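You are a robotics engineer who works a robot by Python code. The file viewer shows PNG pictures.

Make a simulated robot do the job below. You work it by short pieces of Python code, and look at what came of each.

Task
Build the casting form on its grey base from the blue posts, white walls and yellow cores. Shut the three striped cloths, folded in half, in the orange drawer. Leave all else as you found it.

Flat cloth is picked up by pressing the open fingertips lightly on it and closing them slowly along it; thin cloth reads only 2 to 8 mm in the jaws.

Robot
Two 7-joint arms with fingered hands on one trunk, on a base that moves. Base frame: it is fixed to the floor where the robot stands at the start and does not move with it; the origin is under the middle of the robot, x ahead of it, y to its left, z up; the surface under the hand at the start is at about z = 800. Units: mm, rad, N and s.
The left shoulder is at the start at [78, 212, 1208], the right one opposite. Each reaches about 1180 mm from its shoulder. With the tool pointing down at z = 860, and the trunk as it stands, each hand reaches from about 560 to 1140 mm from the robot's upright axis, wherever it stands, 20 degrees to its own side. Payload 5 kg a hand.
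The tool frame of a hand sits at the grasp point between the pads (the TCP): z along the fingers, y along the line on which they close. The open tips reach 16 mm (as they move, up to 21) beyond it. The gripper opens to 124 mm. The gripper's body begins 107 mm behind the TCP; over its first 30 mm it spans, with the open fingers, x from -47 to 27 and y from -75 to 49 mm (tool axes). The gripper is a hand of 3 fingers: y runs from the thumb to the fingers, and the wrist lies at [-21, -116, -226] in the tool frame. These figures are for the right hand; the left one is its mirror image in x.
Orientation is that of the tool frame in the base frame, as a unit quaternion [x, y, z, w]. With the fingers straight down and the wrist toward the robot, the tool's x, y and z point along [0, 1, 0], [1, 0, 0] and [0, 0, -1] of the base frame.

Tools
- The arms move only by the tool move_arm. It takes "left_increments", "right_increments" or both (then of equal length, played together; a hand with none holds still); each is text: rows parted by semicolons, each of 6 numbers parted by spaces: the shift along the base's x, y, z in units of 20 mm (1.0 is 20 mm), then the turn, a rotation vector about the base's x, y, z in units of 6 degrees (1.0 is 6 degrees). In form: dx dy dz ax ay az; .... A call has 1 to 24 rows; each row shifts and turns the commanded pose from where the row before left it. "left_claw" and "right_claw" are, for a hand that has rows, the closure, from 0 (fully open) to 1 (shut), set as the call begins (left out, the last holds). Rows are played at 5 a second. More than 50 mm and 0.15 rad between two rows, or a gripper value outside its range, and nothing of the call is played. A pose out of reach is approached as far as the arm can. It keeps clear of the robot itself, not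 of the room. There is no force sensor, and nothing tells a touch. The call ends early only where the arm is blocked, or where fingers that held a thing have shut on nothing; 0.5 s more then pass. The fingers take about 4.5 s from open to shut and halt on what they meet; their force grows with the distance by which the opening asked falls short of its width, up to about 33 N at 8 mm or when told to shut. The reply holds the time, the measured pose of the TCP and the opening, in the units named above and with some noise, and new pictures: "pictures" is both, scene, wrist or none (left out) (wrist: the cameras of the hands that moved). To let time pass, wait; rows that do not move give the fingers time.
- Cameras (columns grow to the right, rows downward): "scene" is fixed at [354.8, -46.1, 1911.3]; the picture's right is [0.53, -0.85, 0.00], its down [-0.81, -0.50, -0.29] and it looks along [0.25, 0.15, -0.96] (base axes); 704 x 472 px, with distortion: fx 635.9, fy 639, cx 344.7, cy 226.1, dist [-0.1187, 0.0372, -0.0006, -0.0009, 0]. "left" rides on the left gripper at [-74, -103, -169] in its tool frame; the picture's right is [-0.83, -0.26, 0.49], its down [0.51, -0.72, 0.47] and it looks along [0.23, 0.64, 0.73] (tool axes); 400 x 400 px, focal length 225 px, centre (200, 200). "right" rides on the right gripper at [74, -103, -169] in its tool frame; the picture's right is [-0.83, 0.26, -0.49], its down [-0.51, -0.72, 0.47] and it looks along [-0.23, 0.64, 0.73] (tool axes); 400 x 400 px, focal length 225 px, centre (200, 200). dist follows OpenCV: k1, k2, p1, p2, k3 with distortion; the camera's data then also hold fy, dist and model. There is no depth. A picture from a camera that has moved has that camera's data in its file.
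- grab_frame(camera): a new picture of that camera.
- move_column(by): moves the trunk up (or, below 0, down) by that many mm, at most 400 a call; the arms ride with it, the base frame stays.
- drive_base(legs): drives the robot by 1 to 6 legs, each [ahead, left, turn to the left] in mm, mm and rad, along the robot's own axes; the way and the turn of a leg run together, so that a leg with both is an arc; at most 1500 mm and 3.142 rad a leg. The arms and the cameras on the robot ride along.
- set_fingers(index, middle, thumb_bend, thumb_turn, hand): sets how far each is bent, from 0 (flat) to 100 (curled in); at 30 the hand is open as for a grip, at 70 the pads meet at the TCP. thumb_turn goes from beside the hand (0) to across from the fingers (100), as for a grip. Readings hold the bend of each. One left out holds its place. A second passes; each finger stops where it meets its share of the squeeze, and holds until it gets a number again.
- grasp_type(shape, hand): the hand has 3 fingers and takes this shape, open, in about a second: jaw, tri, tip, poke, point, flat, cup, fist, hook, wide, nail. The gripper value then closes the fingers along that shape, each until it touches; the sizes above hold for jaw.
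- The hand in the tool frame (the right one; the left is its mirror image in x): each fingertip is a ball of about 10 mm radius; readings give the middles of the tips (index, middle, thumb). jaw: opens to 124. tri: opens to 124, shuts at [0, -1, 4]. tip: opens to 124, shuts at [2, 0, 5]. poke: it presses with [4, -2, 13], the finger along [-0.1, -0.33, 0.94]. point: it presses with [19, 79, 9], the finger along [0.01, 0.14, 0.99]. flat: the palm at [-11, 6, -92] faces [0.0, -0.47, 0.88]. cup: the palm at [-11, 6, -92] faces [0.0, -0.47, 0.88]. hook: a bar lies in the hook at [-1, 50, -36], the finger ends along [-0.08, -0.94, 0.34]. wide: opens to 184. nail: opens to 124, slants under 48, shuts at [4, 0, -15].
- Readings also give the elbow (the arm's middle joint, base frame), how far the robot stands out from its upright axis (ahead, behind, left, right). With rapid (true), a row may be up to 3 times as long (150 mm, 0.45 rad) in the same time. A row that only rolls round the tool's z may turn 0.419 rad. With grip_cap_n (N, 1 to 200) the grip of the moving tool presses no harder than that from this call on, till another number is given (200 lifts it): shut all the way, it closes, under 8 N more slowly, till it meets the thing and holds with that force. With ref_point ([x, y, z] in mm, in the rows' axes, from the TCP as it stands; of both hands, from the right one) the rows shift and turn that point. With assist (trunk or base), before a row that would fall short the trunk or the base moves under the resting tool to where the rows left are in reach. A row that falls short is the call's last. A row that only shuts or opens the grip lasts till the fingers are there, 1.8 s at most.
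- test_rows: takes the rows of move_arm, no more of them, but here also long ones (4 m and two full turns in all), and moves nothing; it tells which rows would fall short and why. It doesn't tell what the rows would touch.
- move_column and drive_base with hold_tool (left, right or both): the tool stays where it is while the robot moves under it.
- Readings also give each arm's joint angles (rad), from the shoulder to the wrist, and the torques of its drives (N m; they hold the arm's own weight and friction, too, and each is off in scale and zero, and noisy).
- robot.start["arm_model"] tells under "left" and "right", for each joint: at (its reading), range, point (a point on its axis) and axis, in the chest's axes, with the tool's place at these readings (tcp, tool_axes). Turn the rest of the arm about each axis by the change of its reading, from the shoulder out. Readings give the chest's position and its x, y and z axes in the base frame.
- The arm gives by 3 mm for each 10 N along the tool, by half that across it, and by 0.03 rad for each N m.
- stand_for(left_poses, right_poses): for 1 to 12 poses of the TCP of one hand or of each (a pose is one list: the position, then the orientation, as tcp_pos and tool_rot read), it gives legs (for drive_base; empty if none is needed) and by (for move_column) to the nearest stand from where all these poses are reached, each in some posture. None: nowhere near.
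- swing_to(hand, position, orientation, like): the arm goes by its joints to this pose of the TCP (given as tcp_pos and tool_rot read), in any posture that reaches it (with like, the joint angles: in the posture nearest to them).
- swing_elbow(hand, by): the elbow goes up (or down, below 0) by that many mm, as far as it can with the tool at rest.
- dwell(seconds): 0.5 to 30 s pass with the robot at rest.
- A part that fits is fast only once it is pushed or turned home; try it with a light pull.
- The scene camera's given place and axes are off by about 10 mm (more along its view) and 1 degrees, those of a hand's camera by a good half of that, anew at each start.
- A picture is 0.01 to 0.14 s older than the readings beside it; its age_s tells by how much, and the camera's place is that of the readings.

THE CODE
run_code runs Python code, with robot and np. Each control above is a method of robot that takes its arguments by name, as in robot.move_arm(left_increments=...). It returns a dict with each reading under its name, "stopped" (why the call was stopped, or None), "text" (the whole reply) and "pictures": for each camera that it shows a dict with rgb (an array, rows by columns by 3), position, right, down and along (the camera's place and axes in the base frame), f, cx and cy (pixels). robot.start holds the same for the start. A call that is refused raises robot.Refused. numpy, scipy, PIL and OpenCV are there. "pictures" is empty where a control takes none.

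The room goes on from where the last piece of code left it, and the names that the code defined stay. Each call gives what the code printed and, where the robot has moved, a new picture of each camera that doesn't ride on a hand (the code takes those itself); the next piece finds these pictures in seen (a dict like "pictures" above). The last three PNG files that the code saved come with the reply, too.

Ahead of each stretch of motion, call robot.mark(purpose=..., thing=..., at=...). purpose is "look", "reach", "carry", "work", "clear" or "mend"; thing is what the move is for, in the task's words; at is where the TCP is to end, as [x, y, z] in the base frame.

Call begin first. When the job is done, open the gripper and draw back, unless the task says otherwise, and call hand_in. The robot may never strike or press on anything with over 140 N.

Request:
begin()

```text
The code runs in /workdir/runs/start0.
time_s: 0.0
left_tcp_pos: [693.6, 504.9, 883.9]
left_tool_rot: [0.705, 0.709, -0.002, 0.003]
left_grip_width: 123.8
left_shape: jaw
left_bend: [30.0, 30.0, 30.0, 97.0]
left_fingertips: [[-8.8, 71.3, 4.1], [15.8, 70.4, 4.7], [0.7, -71.8, 1.6]]
left_joint angles: [0.763, 0.759, 0.169, 1.887, 0.766, -1.515, 0.106]
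left_joint torques: [17.62, 21.62, 15.7, 8.05, -0.19, 1.23, 0.44]
left_elbow: [196.0, 546.1, 883.9]
right_tcp_pos: [701.5, -115.1, 913.3]
right_tool_rot: [0.706, 0.708, 0.0, -0.001]
right_grip_width: 123.8
right_shape: jaw
right_bend: [30.0, 30.0, 30.0, 97.0]
right_fingertips: [[9.2, 71.5, 3.9], [-15.7, 71.5, 4.7], [0.6, -72.2, 1.9]]
right_joint angles: [0.97, 0.03, -0.192, 2.108, -0.003, -1.916, 0.192]
right_joint torques: [29.64, -2.45, 2.1, 13.89, -0.67, 1.87, -0.27]
right_elbow: [320.0, -219.0, 794.1]
trunk travel left (down, up): [-403.0, 160.0]
robot x, y, heading: [1.2, 0.7, 0.001]
stands out: [800.0, 270.0, 630.0, 290.0]
chest position: [60.6, 0.0, 1217.9]
chest axes: [[0.8704, 0.0, -0.4924], [0.0, 1.0, 0.0], [0.4924, 0.0, 0.8704]]
at 0 s; pictures: scene
```

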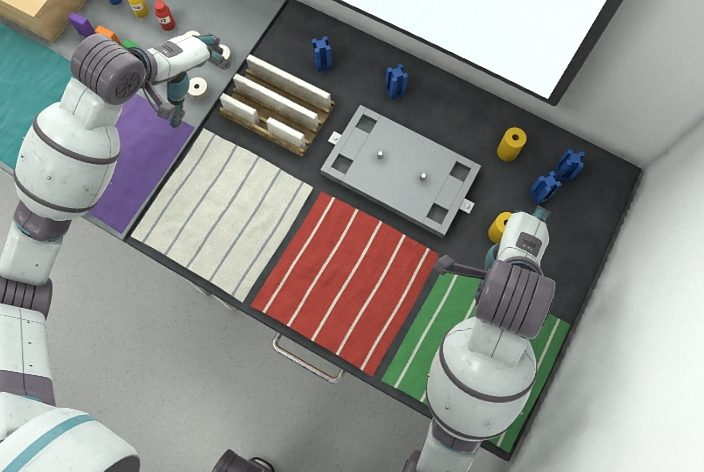

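```python
import numpy as np, cv2, json
from PIL import Image
s=robot.start
for k,v in s.items():
    if k not in('pictures','text'): print(k, v)
pics={}
for c in ['scene','left','right']:
    r=robot.grab_frame(camera=c)
    p=r['pictures'][c]; pics[c]=p
    print(c,{k:v for k,v in p.items() if k!='rgb'})
    im=Image.fromarray(p['rgb']); im.resize((im.width*2,im.height*2),Image.LANCZOS).save(f'{c}0.png')
```

```text
stopped None
time_s 0.0
left_tcp_pos [693.6, 504.9, 883.9]
left_tool_rot [0.705, 0.709, -0.002, 0.003]
left_grip_width 123.8
left_shape jaw
left_bend [30.0, 30.0, 30.0, 97.0]
left_fingertips [[-8.8, 71.3, 4.1], [15.8, 70.4, 4.7], [0.7, -71.8, 1.6]]
left_joint angles [0.763, 0.759, 0.169, 1.887, 0.766, -1.515, 0.106]
left_joint torques [17.62, 21.62, 15.7, 8.05, -0.19, 1.23, 0.44]
left_elbow [196.0, 546.1, 883.9]
right_tcp_pos [701.5, -115.1, 913.3]
right_tool_rot [0.706, 0.708, 0.0, -0.001]
right_grip_width 123.8
right_shape jaw
right_bend [30.0, 30.0, 30.0, 97.0]
right_fingertips [[9.2, 71.5, 3.9], [-15.7, 71.5, 4.7], [0.6, -72.2, 1.9]]
right_joint angles [0.97, 0.03, -0.192, 2.108, -0.003, -1.916, 0.192]
right_joint torques [29.64, -2.45, 2.1, 13.89, -0.67, 1.87, -0.27]
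right_elbow [320.0, -219.0, 794.1]
trunk travel left (down, up) [-403.0, 160.0]
robot x, y, heading [1.2, 0.7, 0.001]
stands out [800.0, 270.0, 630.0, 290.0]
chest position [60.6, 0.0, 1217.9]
chest axes [[0.8704, 0.0, -0.4924], [0.0, 1.0, 0.0], [0.4924, 0.0, 0.8704]]
arm_model {'left': {'at': [0.76184, 0.75992, 0.16895, 1.88688, 0.76603, -1.51564, 0.10647], 'range': [[-1.15192, 2.96706], [-0.40143, 2.56563], [-2.56563, 2.56563], [0.03491, 2.51327], [-2.86234, 2.86234], [-2.00713, 2.00713], [-3.00197, 3.00197]], 'point': [[20.0, 127.9, 0.0], [20.0, 211.7, 0.0], [91.8, 310.6, -75.3], [282.1, 545.7, -223.5], [369.3, 556.6, -107.2], [503.4, 527.1, 159.9], [553.8, 527.0, 138.0]], 'axis': [[0.0, -1.0, 0.0], [0.7235, 0.0, 0.6903], [-0.5004, -0.6889, 0.5245], [0.5904, -0.7146, -0.3753], [-0.4463, 0.0983, -0.8894], [-0.0408, -0.9951, -0.0896], [-0.9172, 0.0017, 0.3985]], 'slides': [False, False, False, False, False, False, False], 'tcp': [715.3, 505.0, 20.9], 'tool_axes': [[-0.0016, 1.0, -0.0079], [0.8702, 0.0053, 0.4926], [0.4926, -0.0061, -0.8702]]}, 'right': {'at': [0.97058, 0.02985, -0.19234, 2.10783, -0.00367, -1.9162, 0.19129], 'range': [[-1.15192, 2.96706], [-0.40143, 2.56563], [-2.56563, 2.56563], [0.03491, 2.51327], [-2.86234, 2.86234], [-2.00713, 2.00713], [-3.00197, 3.00197]], 'point': [[20.0, -128.0, 0.0], [20.0, -211.7, 0.0], [138.4, -216.0, -81.0], [434.7, -219.1, -241.2], [478.7, -191.2, -105.0], [496.2, -137.3, 189.9], [546.6, -137.1, 167.9]], 'axis': [[0.0, -1.0, 0.0], [-0.5649, 0.0, -0.8252], [0.8248, -0.0298, -0.5646], [0.0838, -0.9811, 0.1742], [0.0585, 0.1793, 0.982], [0.0801, -0.9814, 0.1745], [0.9165, 0.0037, -0.4]], 'slides': [False, False, False, False, False, False, False], 'tcp': [707.8, -115.1, 50.4], 'tool_axes': [[-0.0042, 1.0, -0.0002], [0.871, 0.0037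, 0.4912], [0.4912, 0.0018, -0.871]]}}
scene {'position': array([ 354.8,  -46.1, 1911.3]), 'right': array([ 0.5273, -0.8497,  0.    ]), 'down': array([-0.8127, -0.5044, -0.2916]), 'along': array([ 0.2478,  0.1538, -0.9565]), 'f': 635.9, 'cx': 344.7, 'cy': 226.1, 'fy': 639.0, 'dist': array([-0.1187,  0.0372, -0.0006, -0.0009,  0.    ]), 'model': 'radial', 'age_s': 0.051}
left {'position': array([ 590.5,  431.3, 1053. ]), 'right': array([-0.2594, -0.8343, -0.4865]), 'down': array([-0.7241,  0.5014, -0.4737]), 'along': array([ 0.6392,  0.2294, -0.734 ]), 'f': 224.6, 'cx': 200.0, 'cy': 200.0, 'age_s': 0.043}
right {'position': array([ 597.6,  -42.1, 1082.9]), 'right': array([ 0.2649, -0.8302,  0.4904]), 'down': array([-0.7219, -0.5079, -0.47  ]), 'along': array([ 0.6393, -0.2295, -0.7339]), 'f': 224.6, 'cx': 200.0, 'cy': 200.0, 'age_s': 0.03}
at 0 s; pictures: scene0.png, left0.png, right0.png
```

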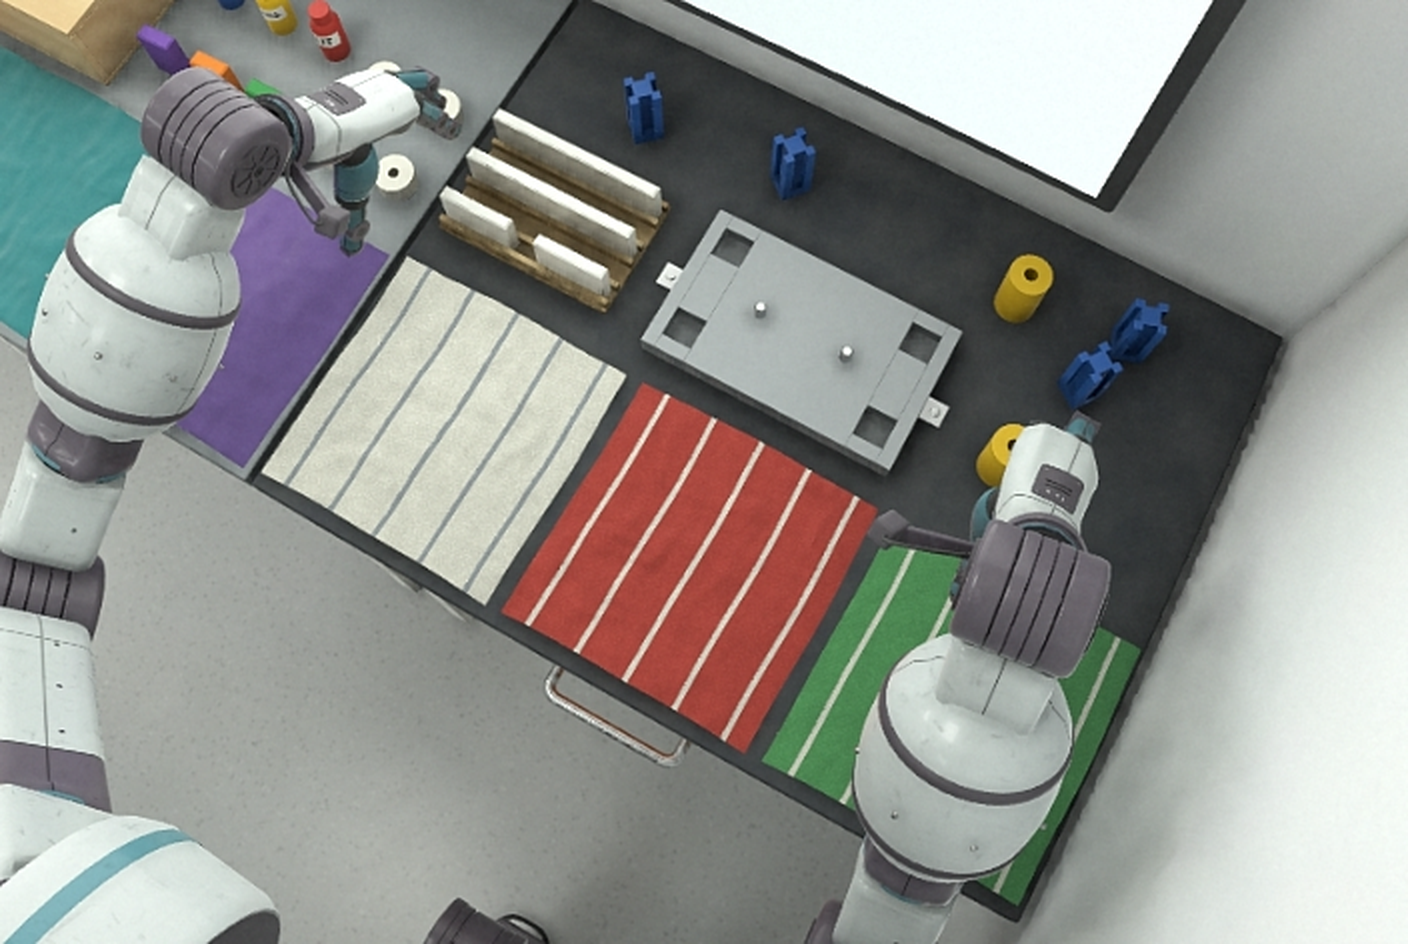

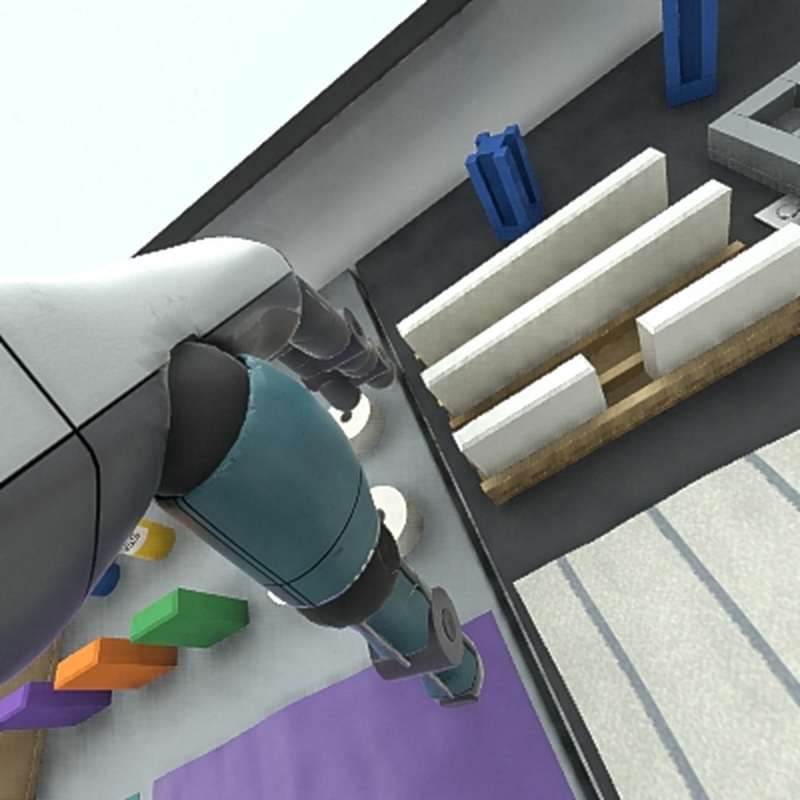

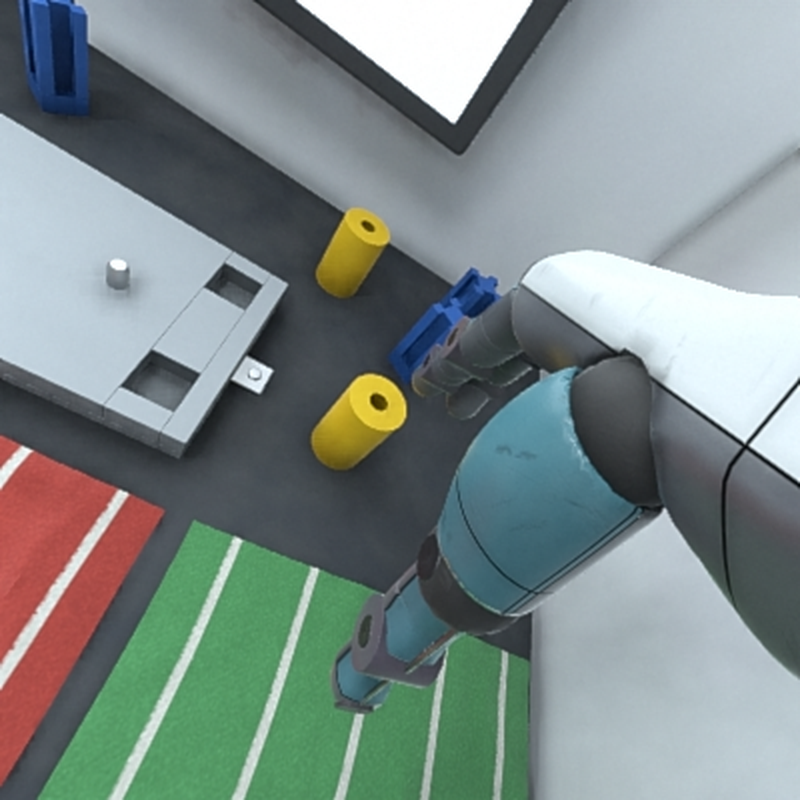

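```python
import time
from scipy.spatial.transform import Rotation as Rot
def camR(p):
    R=np.array([p['right'],p['down'],p['along']],float)
    U,_,V=np.linalg.svd(R); return U@V
def proj(p,X):
    X=np.asarray(X,float); c=(X-p['position'])@camR(p).T
    x=c[...,0]/c[...,2]; y=c[...,1]/c[...,2]
    if 'dist' in p and p['dist'] is not None:
        k1,k2,p1,p2,k3=p['dist']; r2=x*x+y*y; f=1+k1*r2+k2*r2*r2+k3*r2**3
        x,y=x*f+2*p1*x*y+p2*(r2+2*x*x), y*f+p1*(r2+2*y*y)+2*p2*x*y
    return np.stack([p['f']*x+p['cx'],p.get('fy',p['f'])*y+p['cy']],-1)
def ray(p,u,v):
    x=(u-p['cx'])/p['f']; y=(v-p['cy'])/p.get('fy',p['f'])
    if 'dist' in p and p['dist'] is not None:
        x,y=cv2.undistortPoints(np.array([[[x,y]]],float),np.eye(3),np.array(p['dist'],float))[0,0]
    d=camR(p).T@np.array([x,y,1.]); return np.array(p['position'],float),d/np.linalg.norm(d)
def onz(p,u,v,z):
    o,d=ray(p,u,v); return o+d*(z-o[2])/d[2]
def tri(obs):
    A=np.zeros((3,3));b=np.zeros(3);rs=[]
    for p,u,v in obs:
        o,d=ray(p,u,v); M=np.eye(3)-np.outer(d,d); A+=M;b+=M@o; rs.append((o,M))
    X=np.linalg.solve(A,b); return X,[np.linalg.norm(M@(X-o)) for o,M in rs]
def topview(p,z,x0,x1,y0,y1,s=1.5,grid=50,name=None):
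    H=int((x1-x0)*s);W=int((y1-y0)*s)
    xs=x1-(np.arange(H)+.5)/s; ys=y1-(np.arange(W)+.5)/s
    X=np.stack([*np.meshgrid(xs,ys,indexing='ij'),np.full((H,W),z)],-1)
    uv=proj(p,X).astype(np.float32)
    im=cv2.remap(p['rgb'],uv[...,0],uv[...,1],cv2.INTER_CUBIC)
    if grid:
        for x in range(int(np.ceil(x0/grid)*grid),int(x1)+1,grid):
            r=int((x1-x)*s); cv2.line(im,(0,r),(12,r),(255,255,0),1); cv2.putText(im,str(x),(14,r+4),0,0.4,(255,255,0),1)
            for y in range(int(np.ceil(y0/grid)*grid),int(y1)+1,grid):
                c=int((y1-y)*s); cv2.drawMarker(im,(c,r),(0,255,255),cv2.MARKER_CROSS,5,1)
        for y in range(int(np.ceil(y0/grid)*grid),int(y1)+1,grid):
            c=int((y1-y)*s); cv2.line(im,(c,0),(c,12),(255,255,0),1); cv2.putText(im,str(y),(c-12,24),0,0.4,(255,255,0),1)
    if name: Image.fromarray(im).save(name)
    return im
def crop(p,u0,v0,u1,v1,s=6,name='crop.png',pts=None,step=10):
    im=p['rgb'] if isinstance(p,dict) else p
    c=cv2.resize(im[v0:v1,u0:u1],None,fx=s,fy=s,interpolation=cv2.INTER_CUBIC)
    for u in range(int(np.ceil(u0/step)*step),u1,step):
        x=int((u-u0+.5)*s); cv2.line(c,(x,0),(x,8),(255,255,0),1); cv2.putText(c,str(u),(x-12,20),0,0.38,(255,0,255),1)
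    for v in range(int(np.ceil(v0/step)*step),v1,step):
        y=int((v-v0+.5)*s); cv2.line(c,(0,y),(8,y),(255,255,0),1); cv2.putText(c,str(v),(10,y+4),0,0.38,(255,0,255),1)
    if pts is not None:
        for u,v in pts: cv2.drawMarker(c,(int((u-u0+.5)*s),int((v-v0+.5)*s)),(255,0,0),cv2.MARKER_CROSS,9,1)
    if name: Image.fromarray(c).save(name)
    return c
def avg(c,n=6):
    ps=[robot.grab_frame(camera=c)['pictures'][c] for i in range(n)]
    p=dict(ps[-1]); p['rgb']=np.mean([q['rgb'].astype(float) for q in ps],0).round().astype(np.uint8)
    for k in('position','right','down','along'): p[k]=np.mean([q[k] for q in ps],0)
    return p
S0=avg('scene');L0=avg('left');R0=avg('right')
topview(S0,800,350,1050,-400,650,1.3,50,'top.png')
crop(S0,310,90,490,250,6,'a.png'); crop(S0,205,20,420,170,6,'b.png')
```

```text
at 0 s; pictures: top.png, a.png, b.png
```

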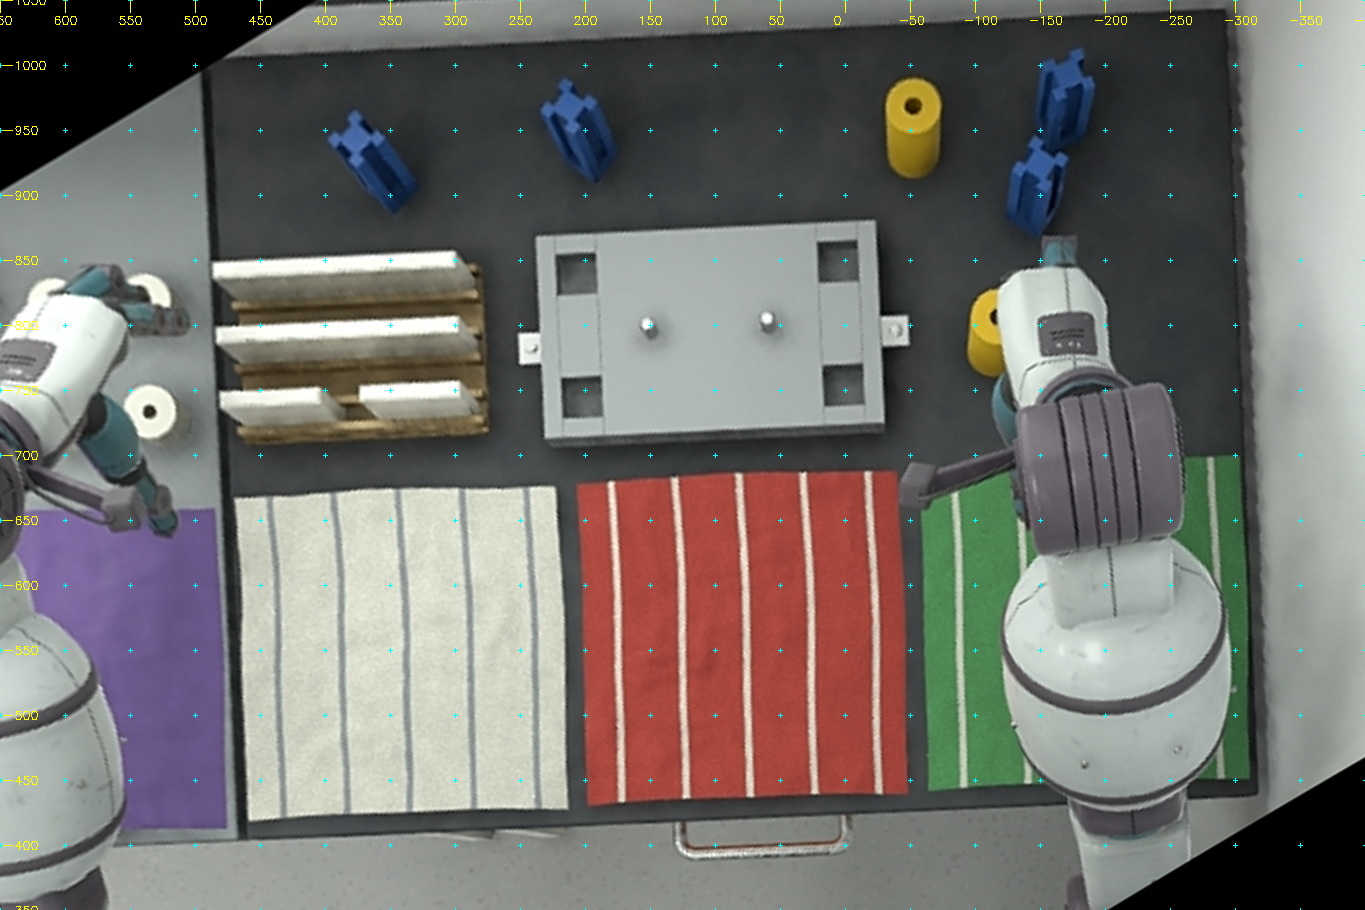

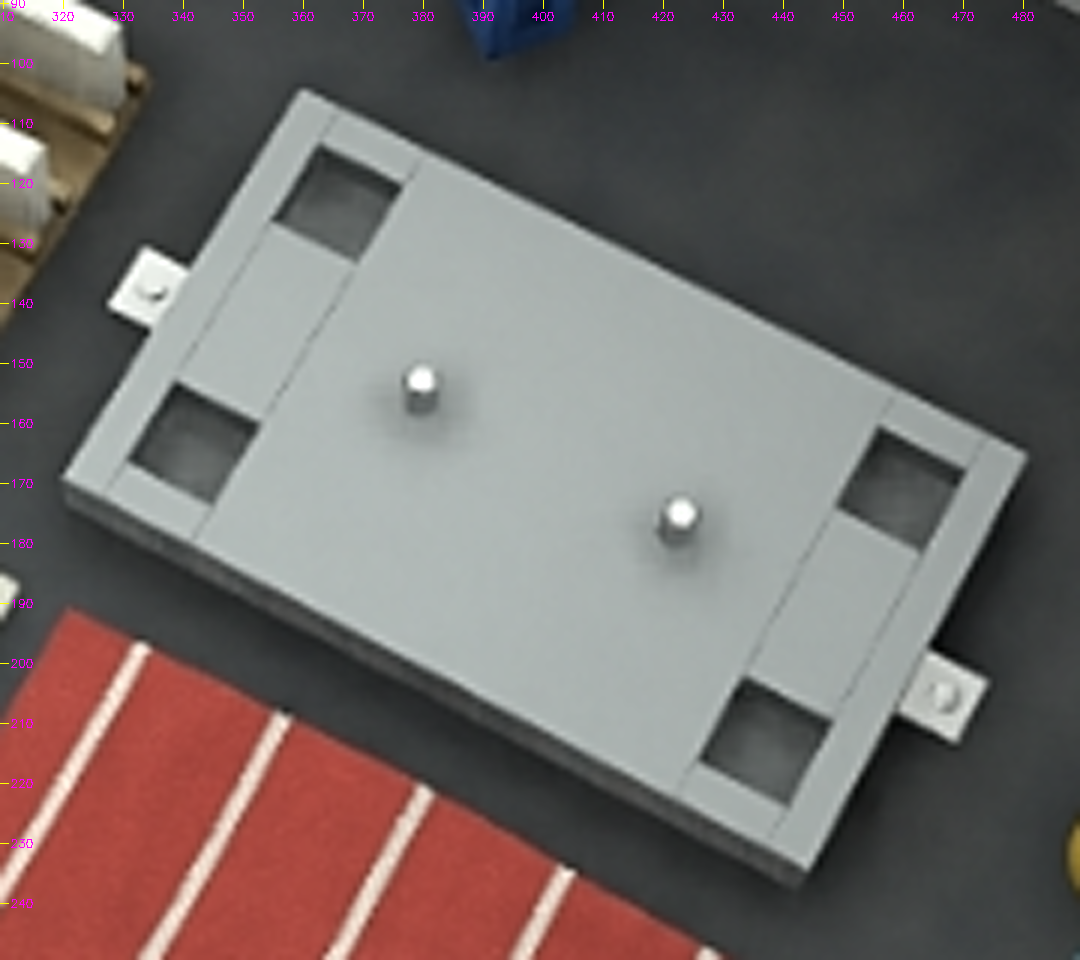

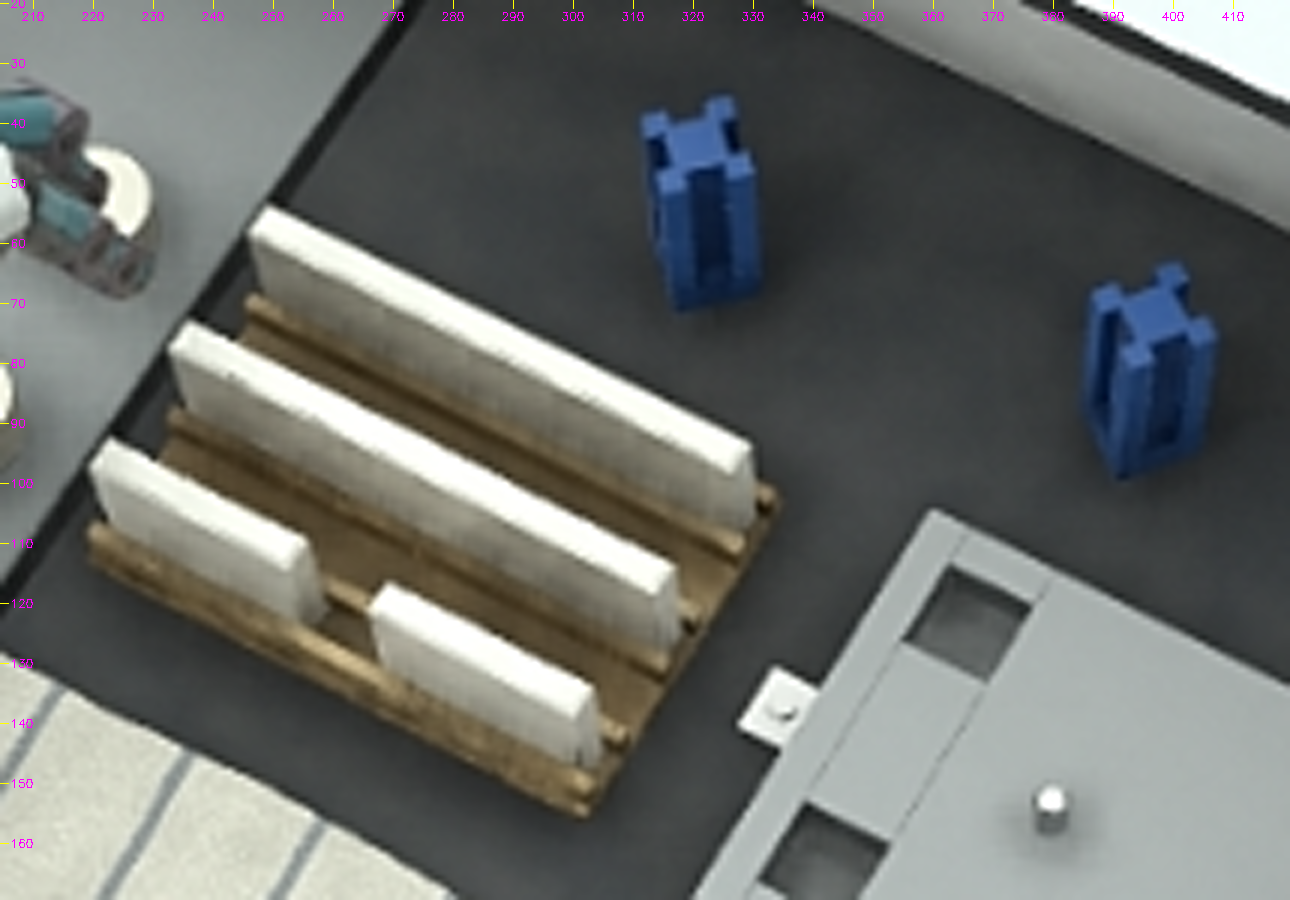

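```python
crop(L0,185,0,400,260,5,'a.png'); crop(R0,0,90,260,250,5,'b.png'); crop(S0,170,265,400,400,6,'c.png')
```

```text
at 0 s; pictures: a.png, b.png, c.png
```

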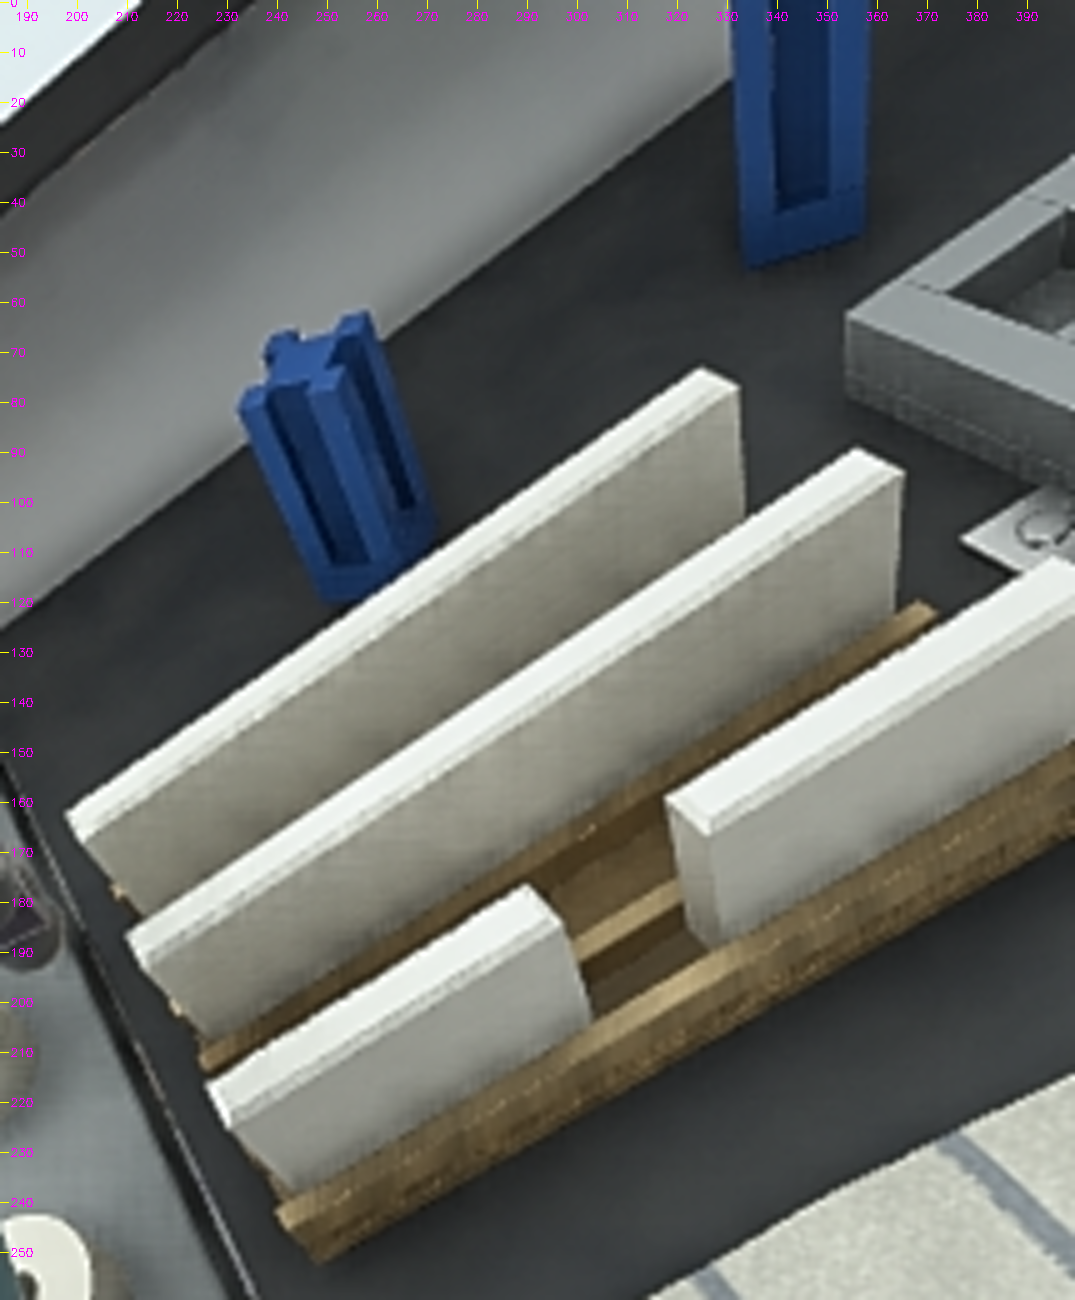

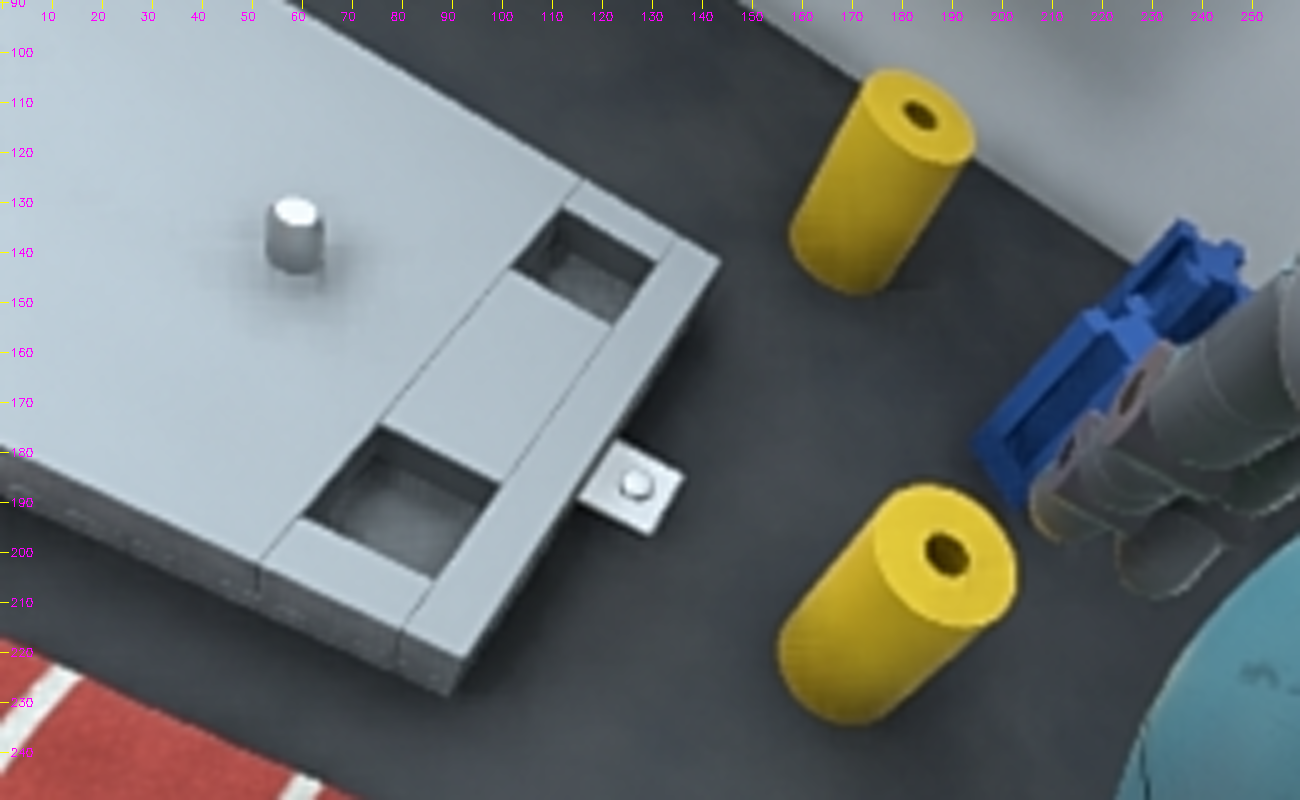

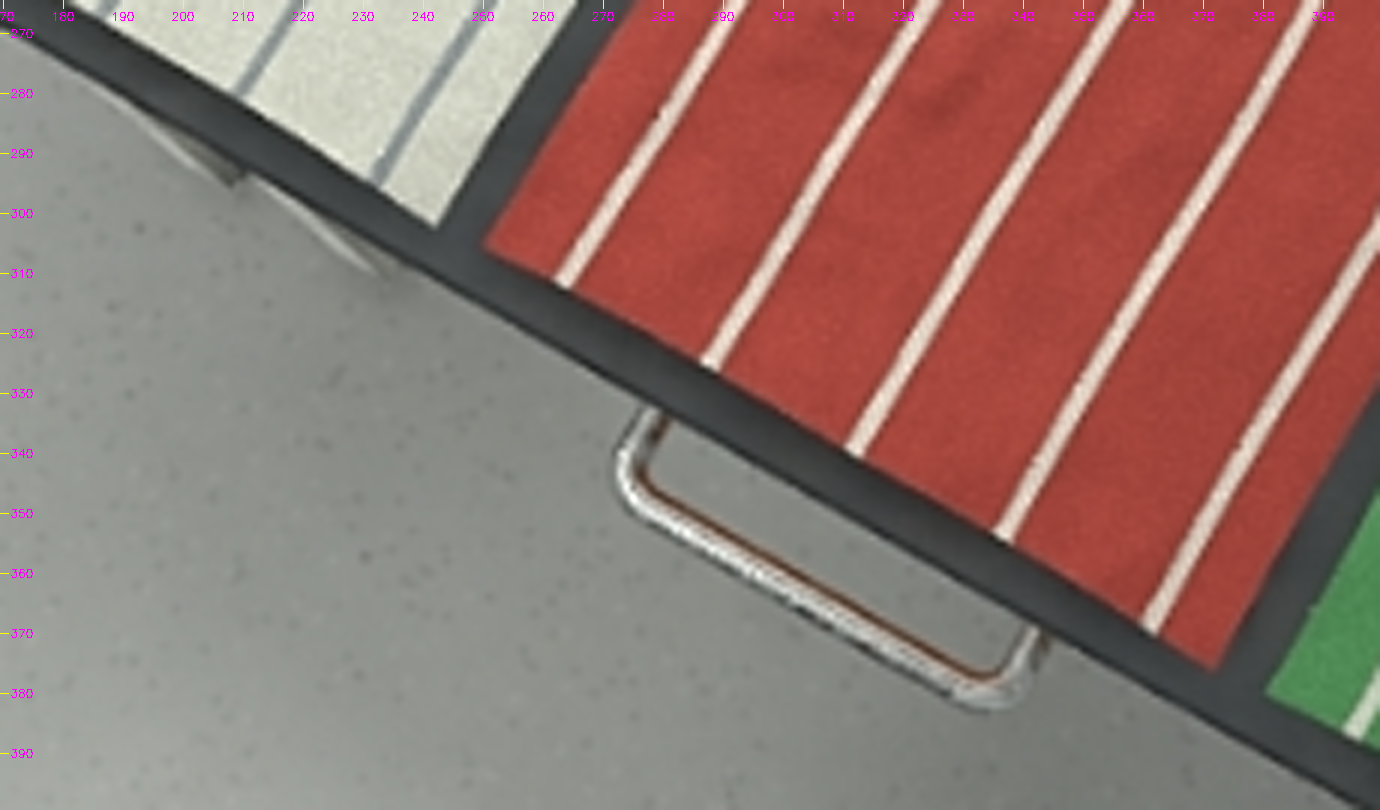

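```python
np.set_printoptions(precision=2,suppress=True,linewidth=160)
sa=lambda x,y:(S0,310+x/6-.5,90+y/6-.5)
sb=lambda x,y:(S0,205+x/6-.5,20+y/6-.5)
la=lambda x,y:(L0,185+x/5-.5,y/5-.5)
rb=lambda x,y:(R0,x/5-.5,90+y/5-.5)
T={'base FR':[sa(1028,456),rb(722,262)],'base NR':[sa(808,871),rb(463,659)],'base NRb':[sa(797,889),rb(448,697)],'base FL':[sa(301,87),la(845,316)],
'pinR':[sa(681,513),rb(295,211)],'tabR':[sa(990,683),rb(686,477)],'tabR2':[sa(957,745),rb(650,537)],
'sockNR':[sa(748,676),rb(381,423)],'sockNR2':[sa(788,806),rb(433,580)],
'W1 r':[sb(752,441),la(704,366)],'W1 l':[sb(268,205),la(66,817)],'W2 r':[sb(677,563),la(857,447)],'W2 l':[sb(188,321),la(127,935)],
'W3 l':[sb(109,437),la(207,1085)],'W3 r':[sb(306,539),la(528,883)],'W4 l':[sb(388,582),la(665,796)],
'P1 top':[sb(697,143),la(304,360)],'P2 bot':[sb(1120,478),la(748,270)],'rack':[sb(88,560),la(320,1263)]}
for k,o in T.items(): print(k,*tri(o))
crop(S0,480,115,600,255,7,'a.png'); crop(R0,0,0,70,70,10,'b.png')
```

```text
base FR [864.05 -14.19 828.36] [np.float64(10.365262455161394), np.float64(10.36526245516136)]
base NR [685.34 -25.76 898.  ] [np.float64(8.698464264141133), np.float64(8.698464264141107)]
base NRb [677.42 -26.75 902.  ] [np.float64(8.405706994047668), np.float64(8.40570699404772)]
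base FL [862.16 234.94 817.5 ] [np.float64(1.930648596484785), np.float64(1.9306485964847977)]
pinR [769.51  59.21 869.75] [np.float64(8.927184231434548), np.float64(8.927184231434657)]
tabR [804.72 -39.13 801.7 ] [np.float64(10.117876969396647), np.float64(10.117876969396626)]
tabR2 [782.35 -39.87 798.89] [np.float64(10.278401729629493), np.float64(10.278401729629515)]
sockNR [737.78  18.53 864.54] [np.float64(9.391070390536957), np.float64(9.391070390537)]
sockNR2 [704.61 -11.22 879.76] [np.float64(9.090880946630607), np.float64(9.090880946630412)]
W1 r [838.03 286.81 848.93] [np.float64(2.3352132895121596), np.float64(2.3352132895120827)]
W1 l [834.52 475.47 839.01] [np.float64(7.284535187561151), np.float64(7.284535187560964)]
W2 r [790.22 283.86 846.63] [np.float64(1.3622289774969254), np.float64(1.3622289774966854)]
W2 l [788.59 474.9  832.57] [np.float64(6.384552311531846), np.float64(6.384552311532008)]
W3 l [745.71 476.77 817.32] [np.float64(4.0618249658589605), np.float64(4.061824965859134)]
W3 r [740.86 391.44 834.96] [np.float64(1.393743025669718), np.float64(1.3937430256697785)]
W4 l [740.78 359.66 838.16] [np.float64(1.2833743928250751), np.float64(1.2833743928248773)]
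P1 top [910.67 354.83 869.54] [np.float64(5.161521900953351), np.float64(5.161521900953605)]
P2 bot [931.7  204.49 783.49] [np.float64(14.53655374363726), np.float64(14.536553743637173)]
rack [724.94 484.92 747.21] [np.float64(0.643556454859607), np.float64(0.6435564548595003)]
at 0 s; pictures: a.png, b.png
```

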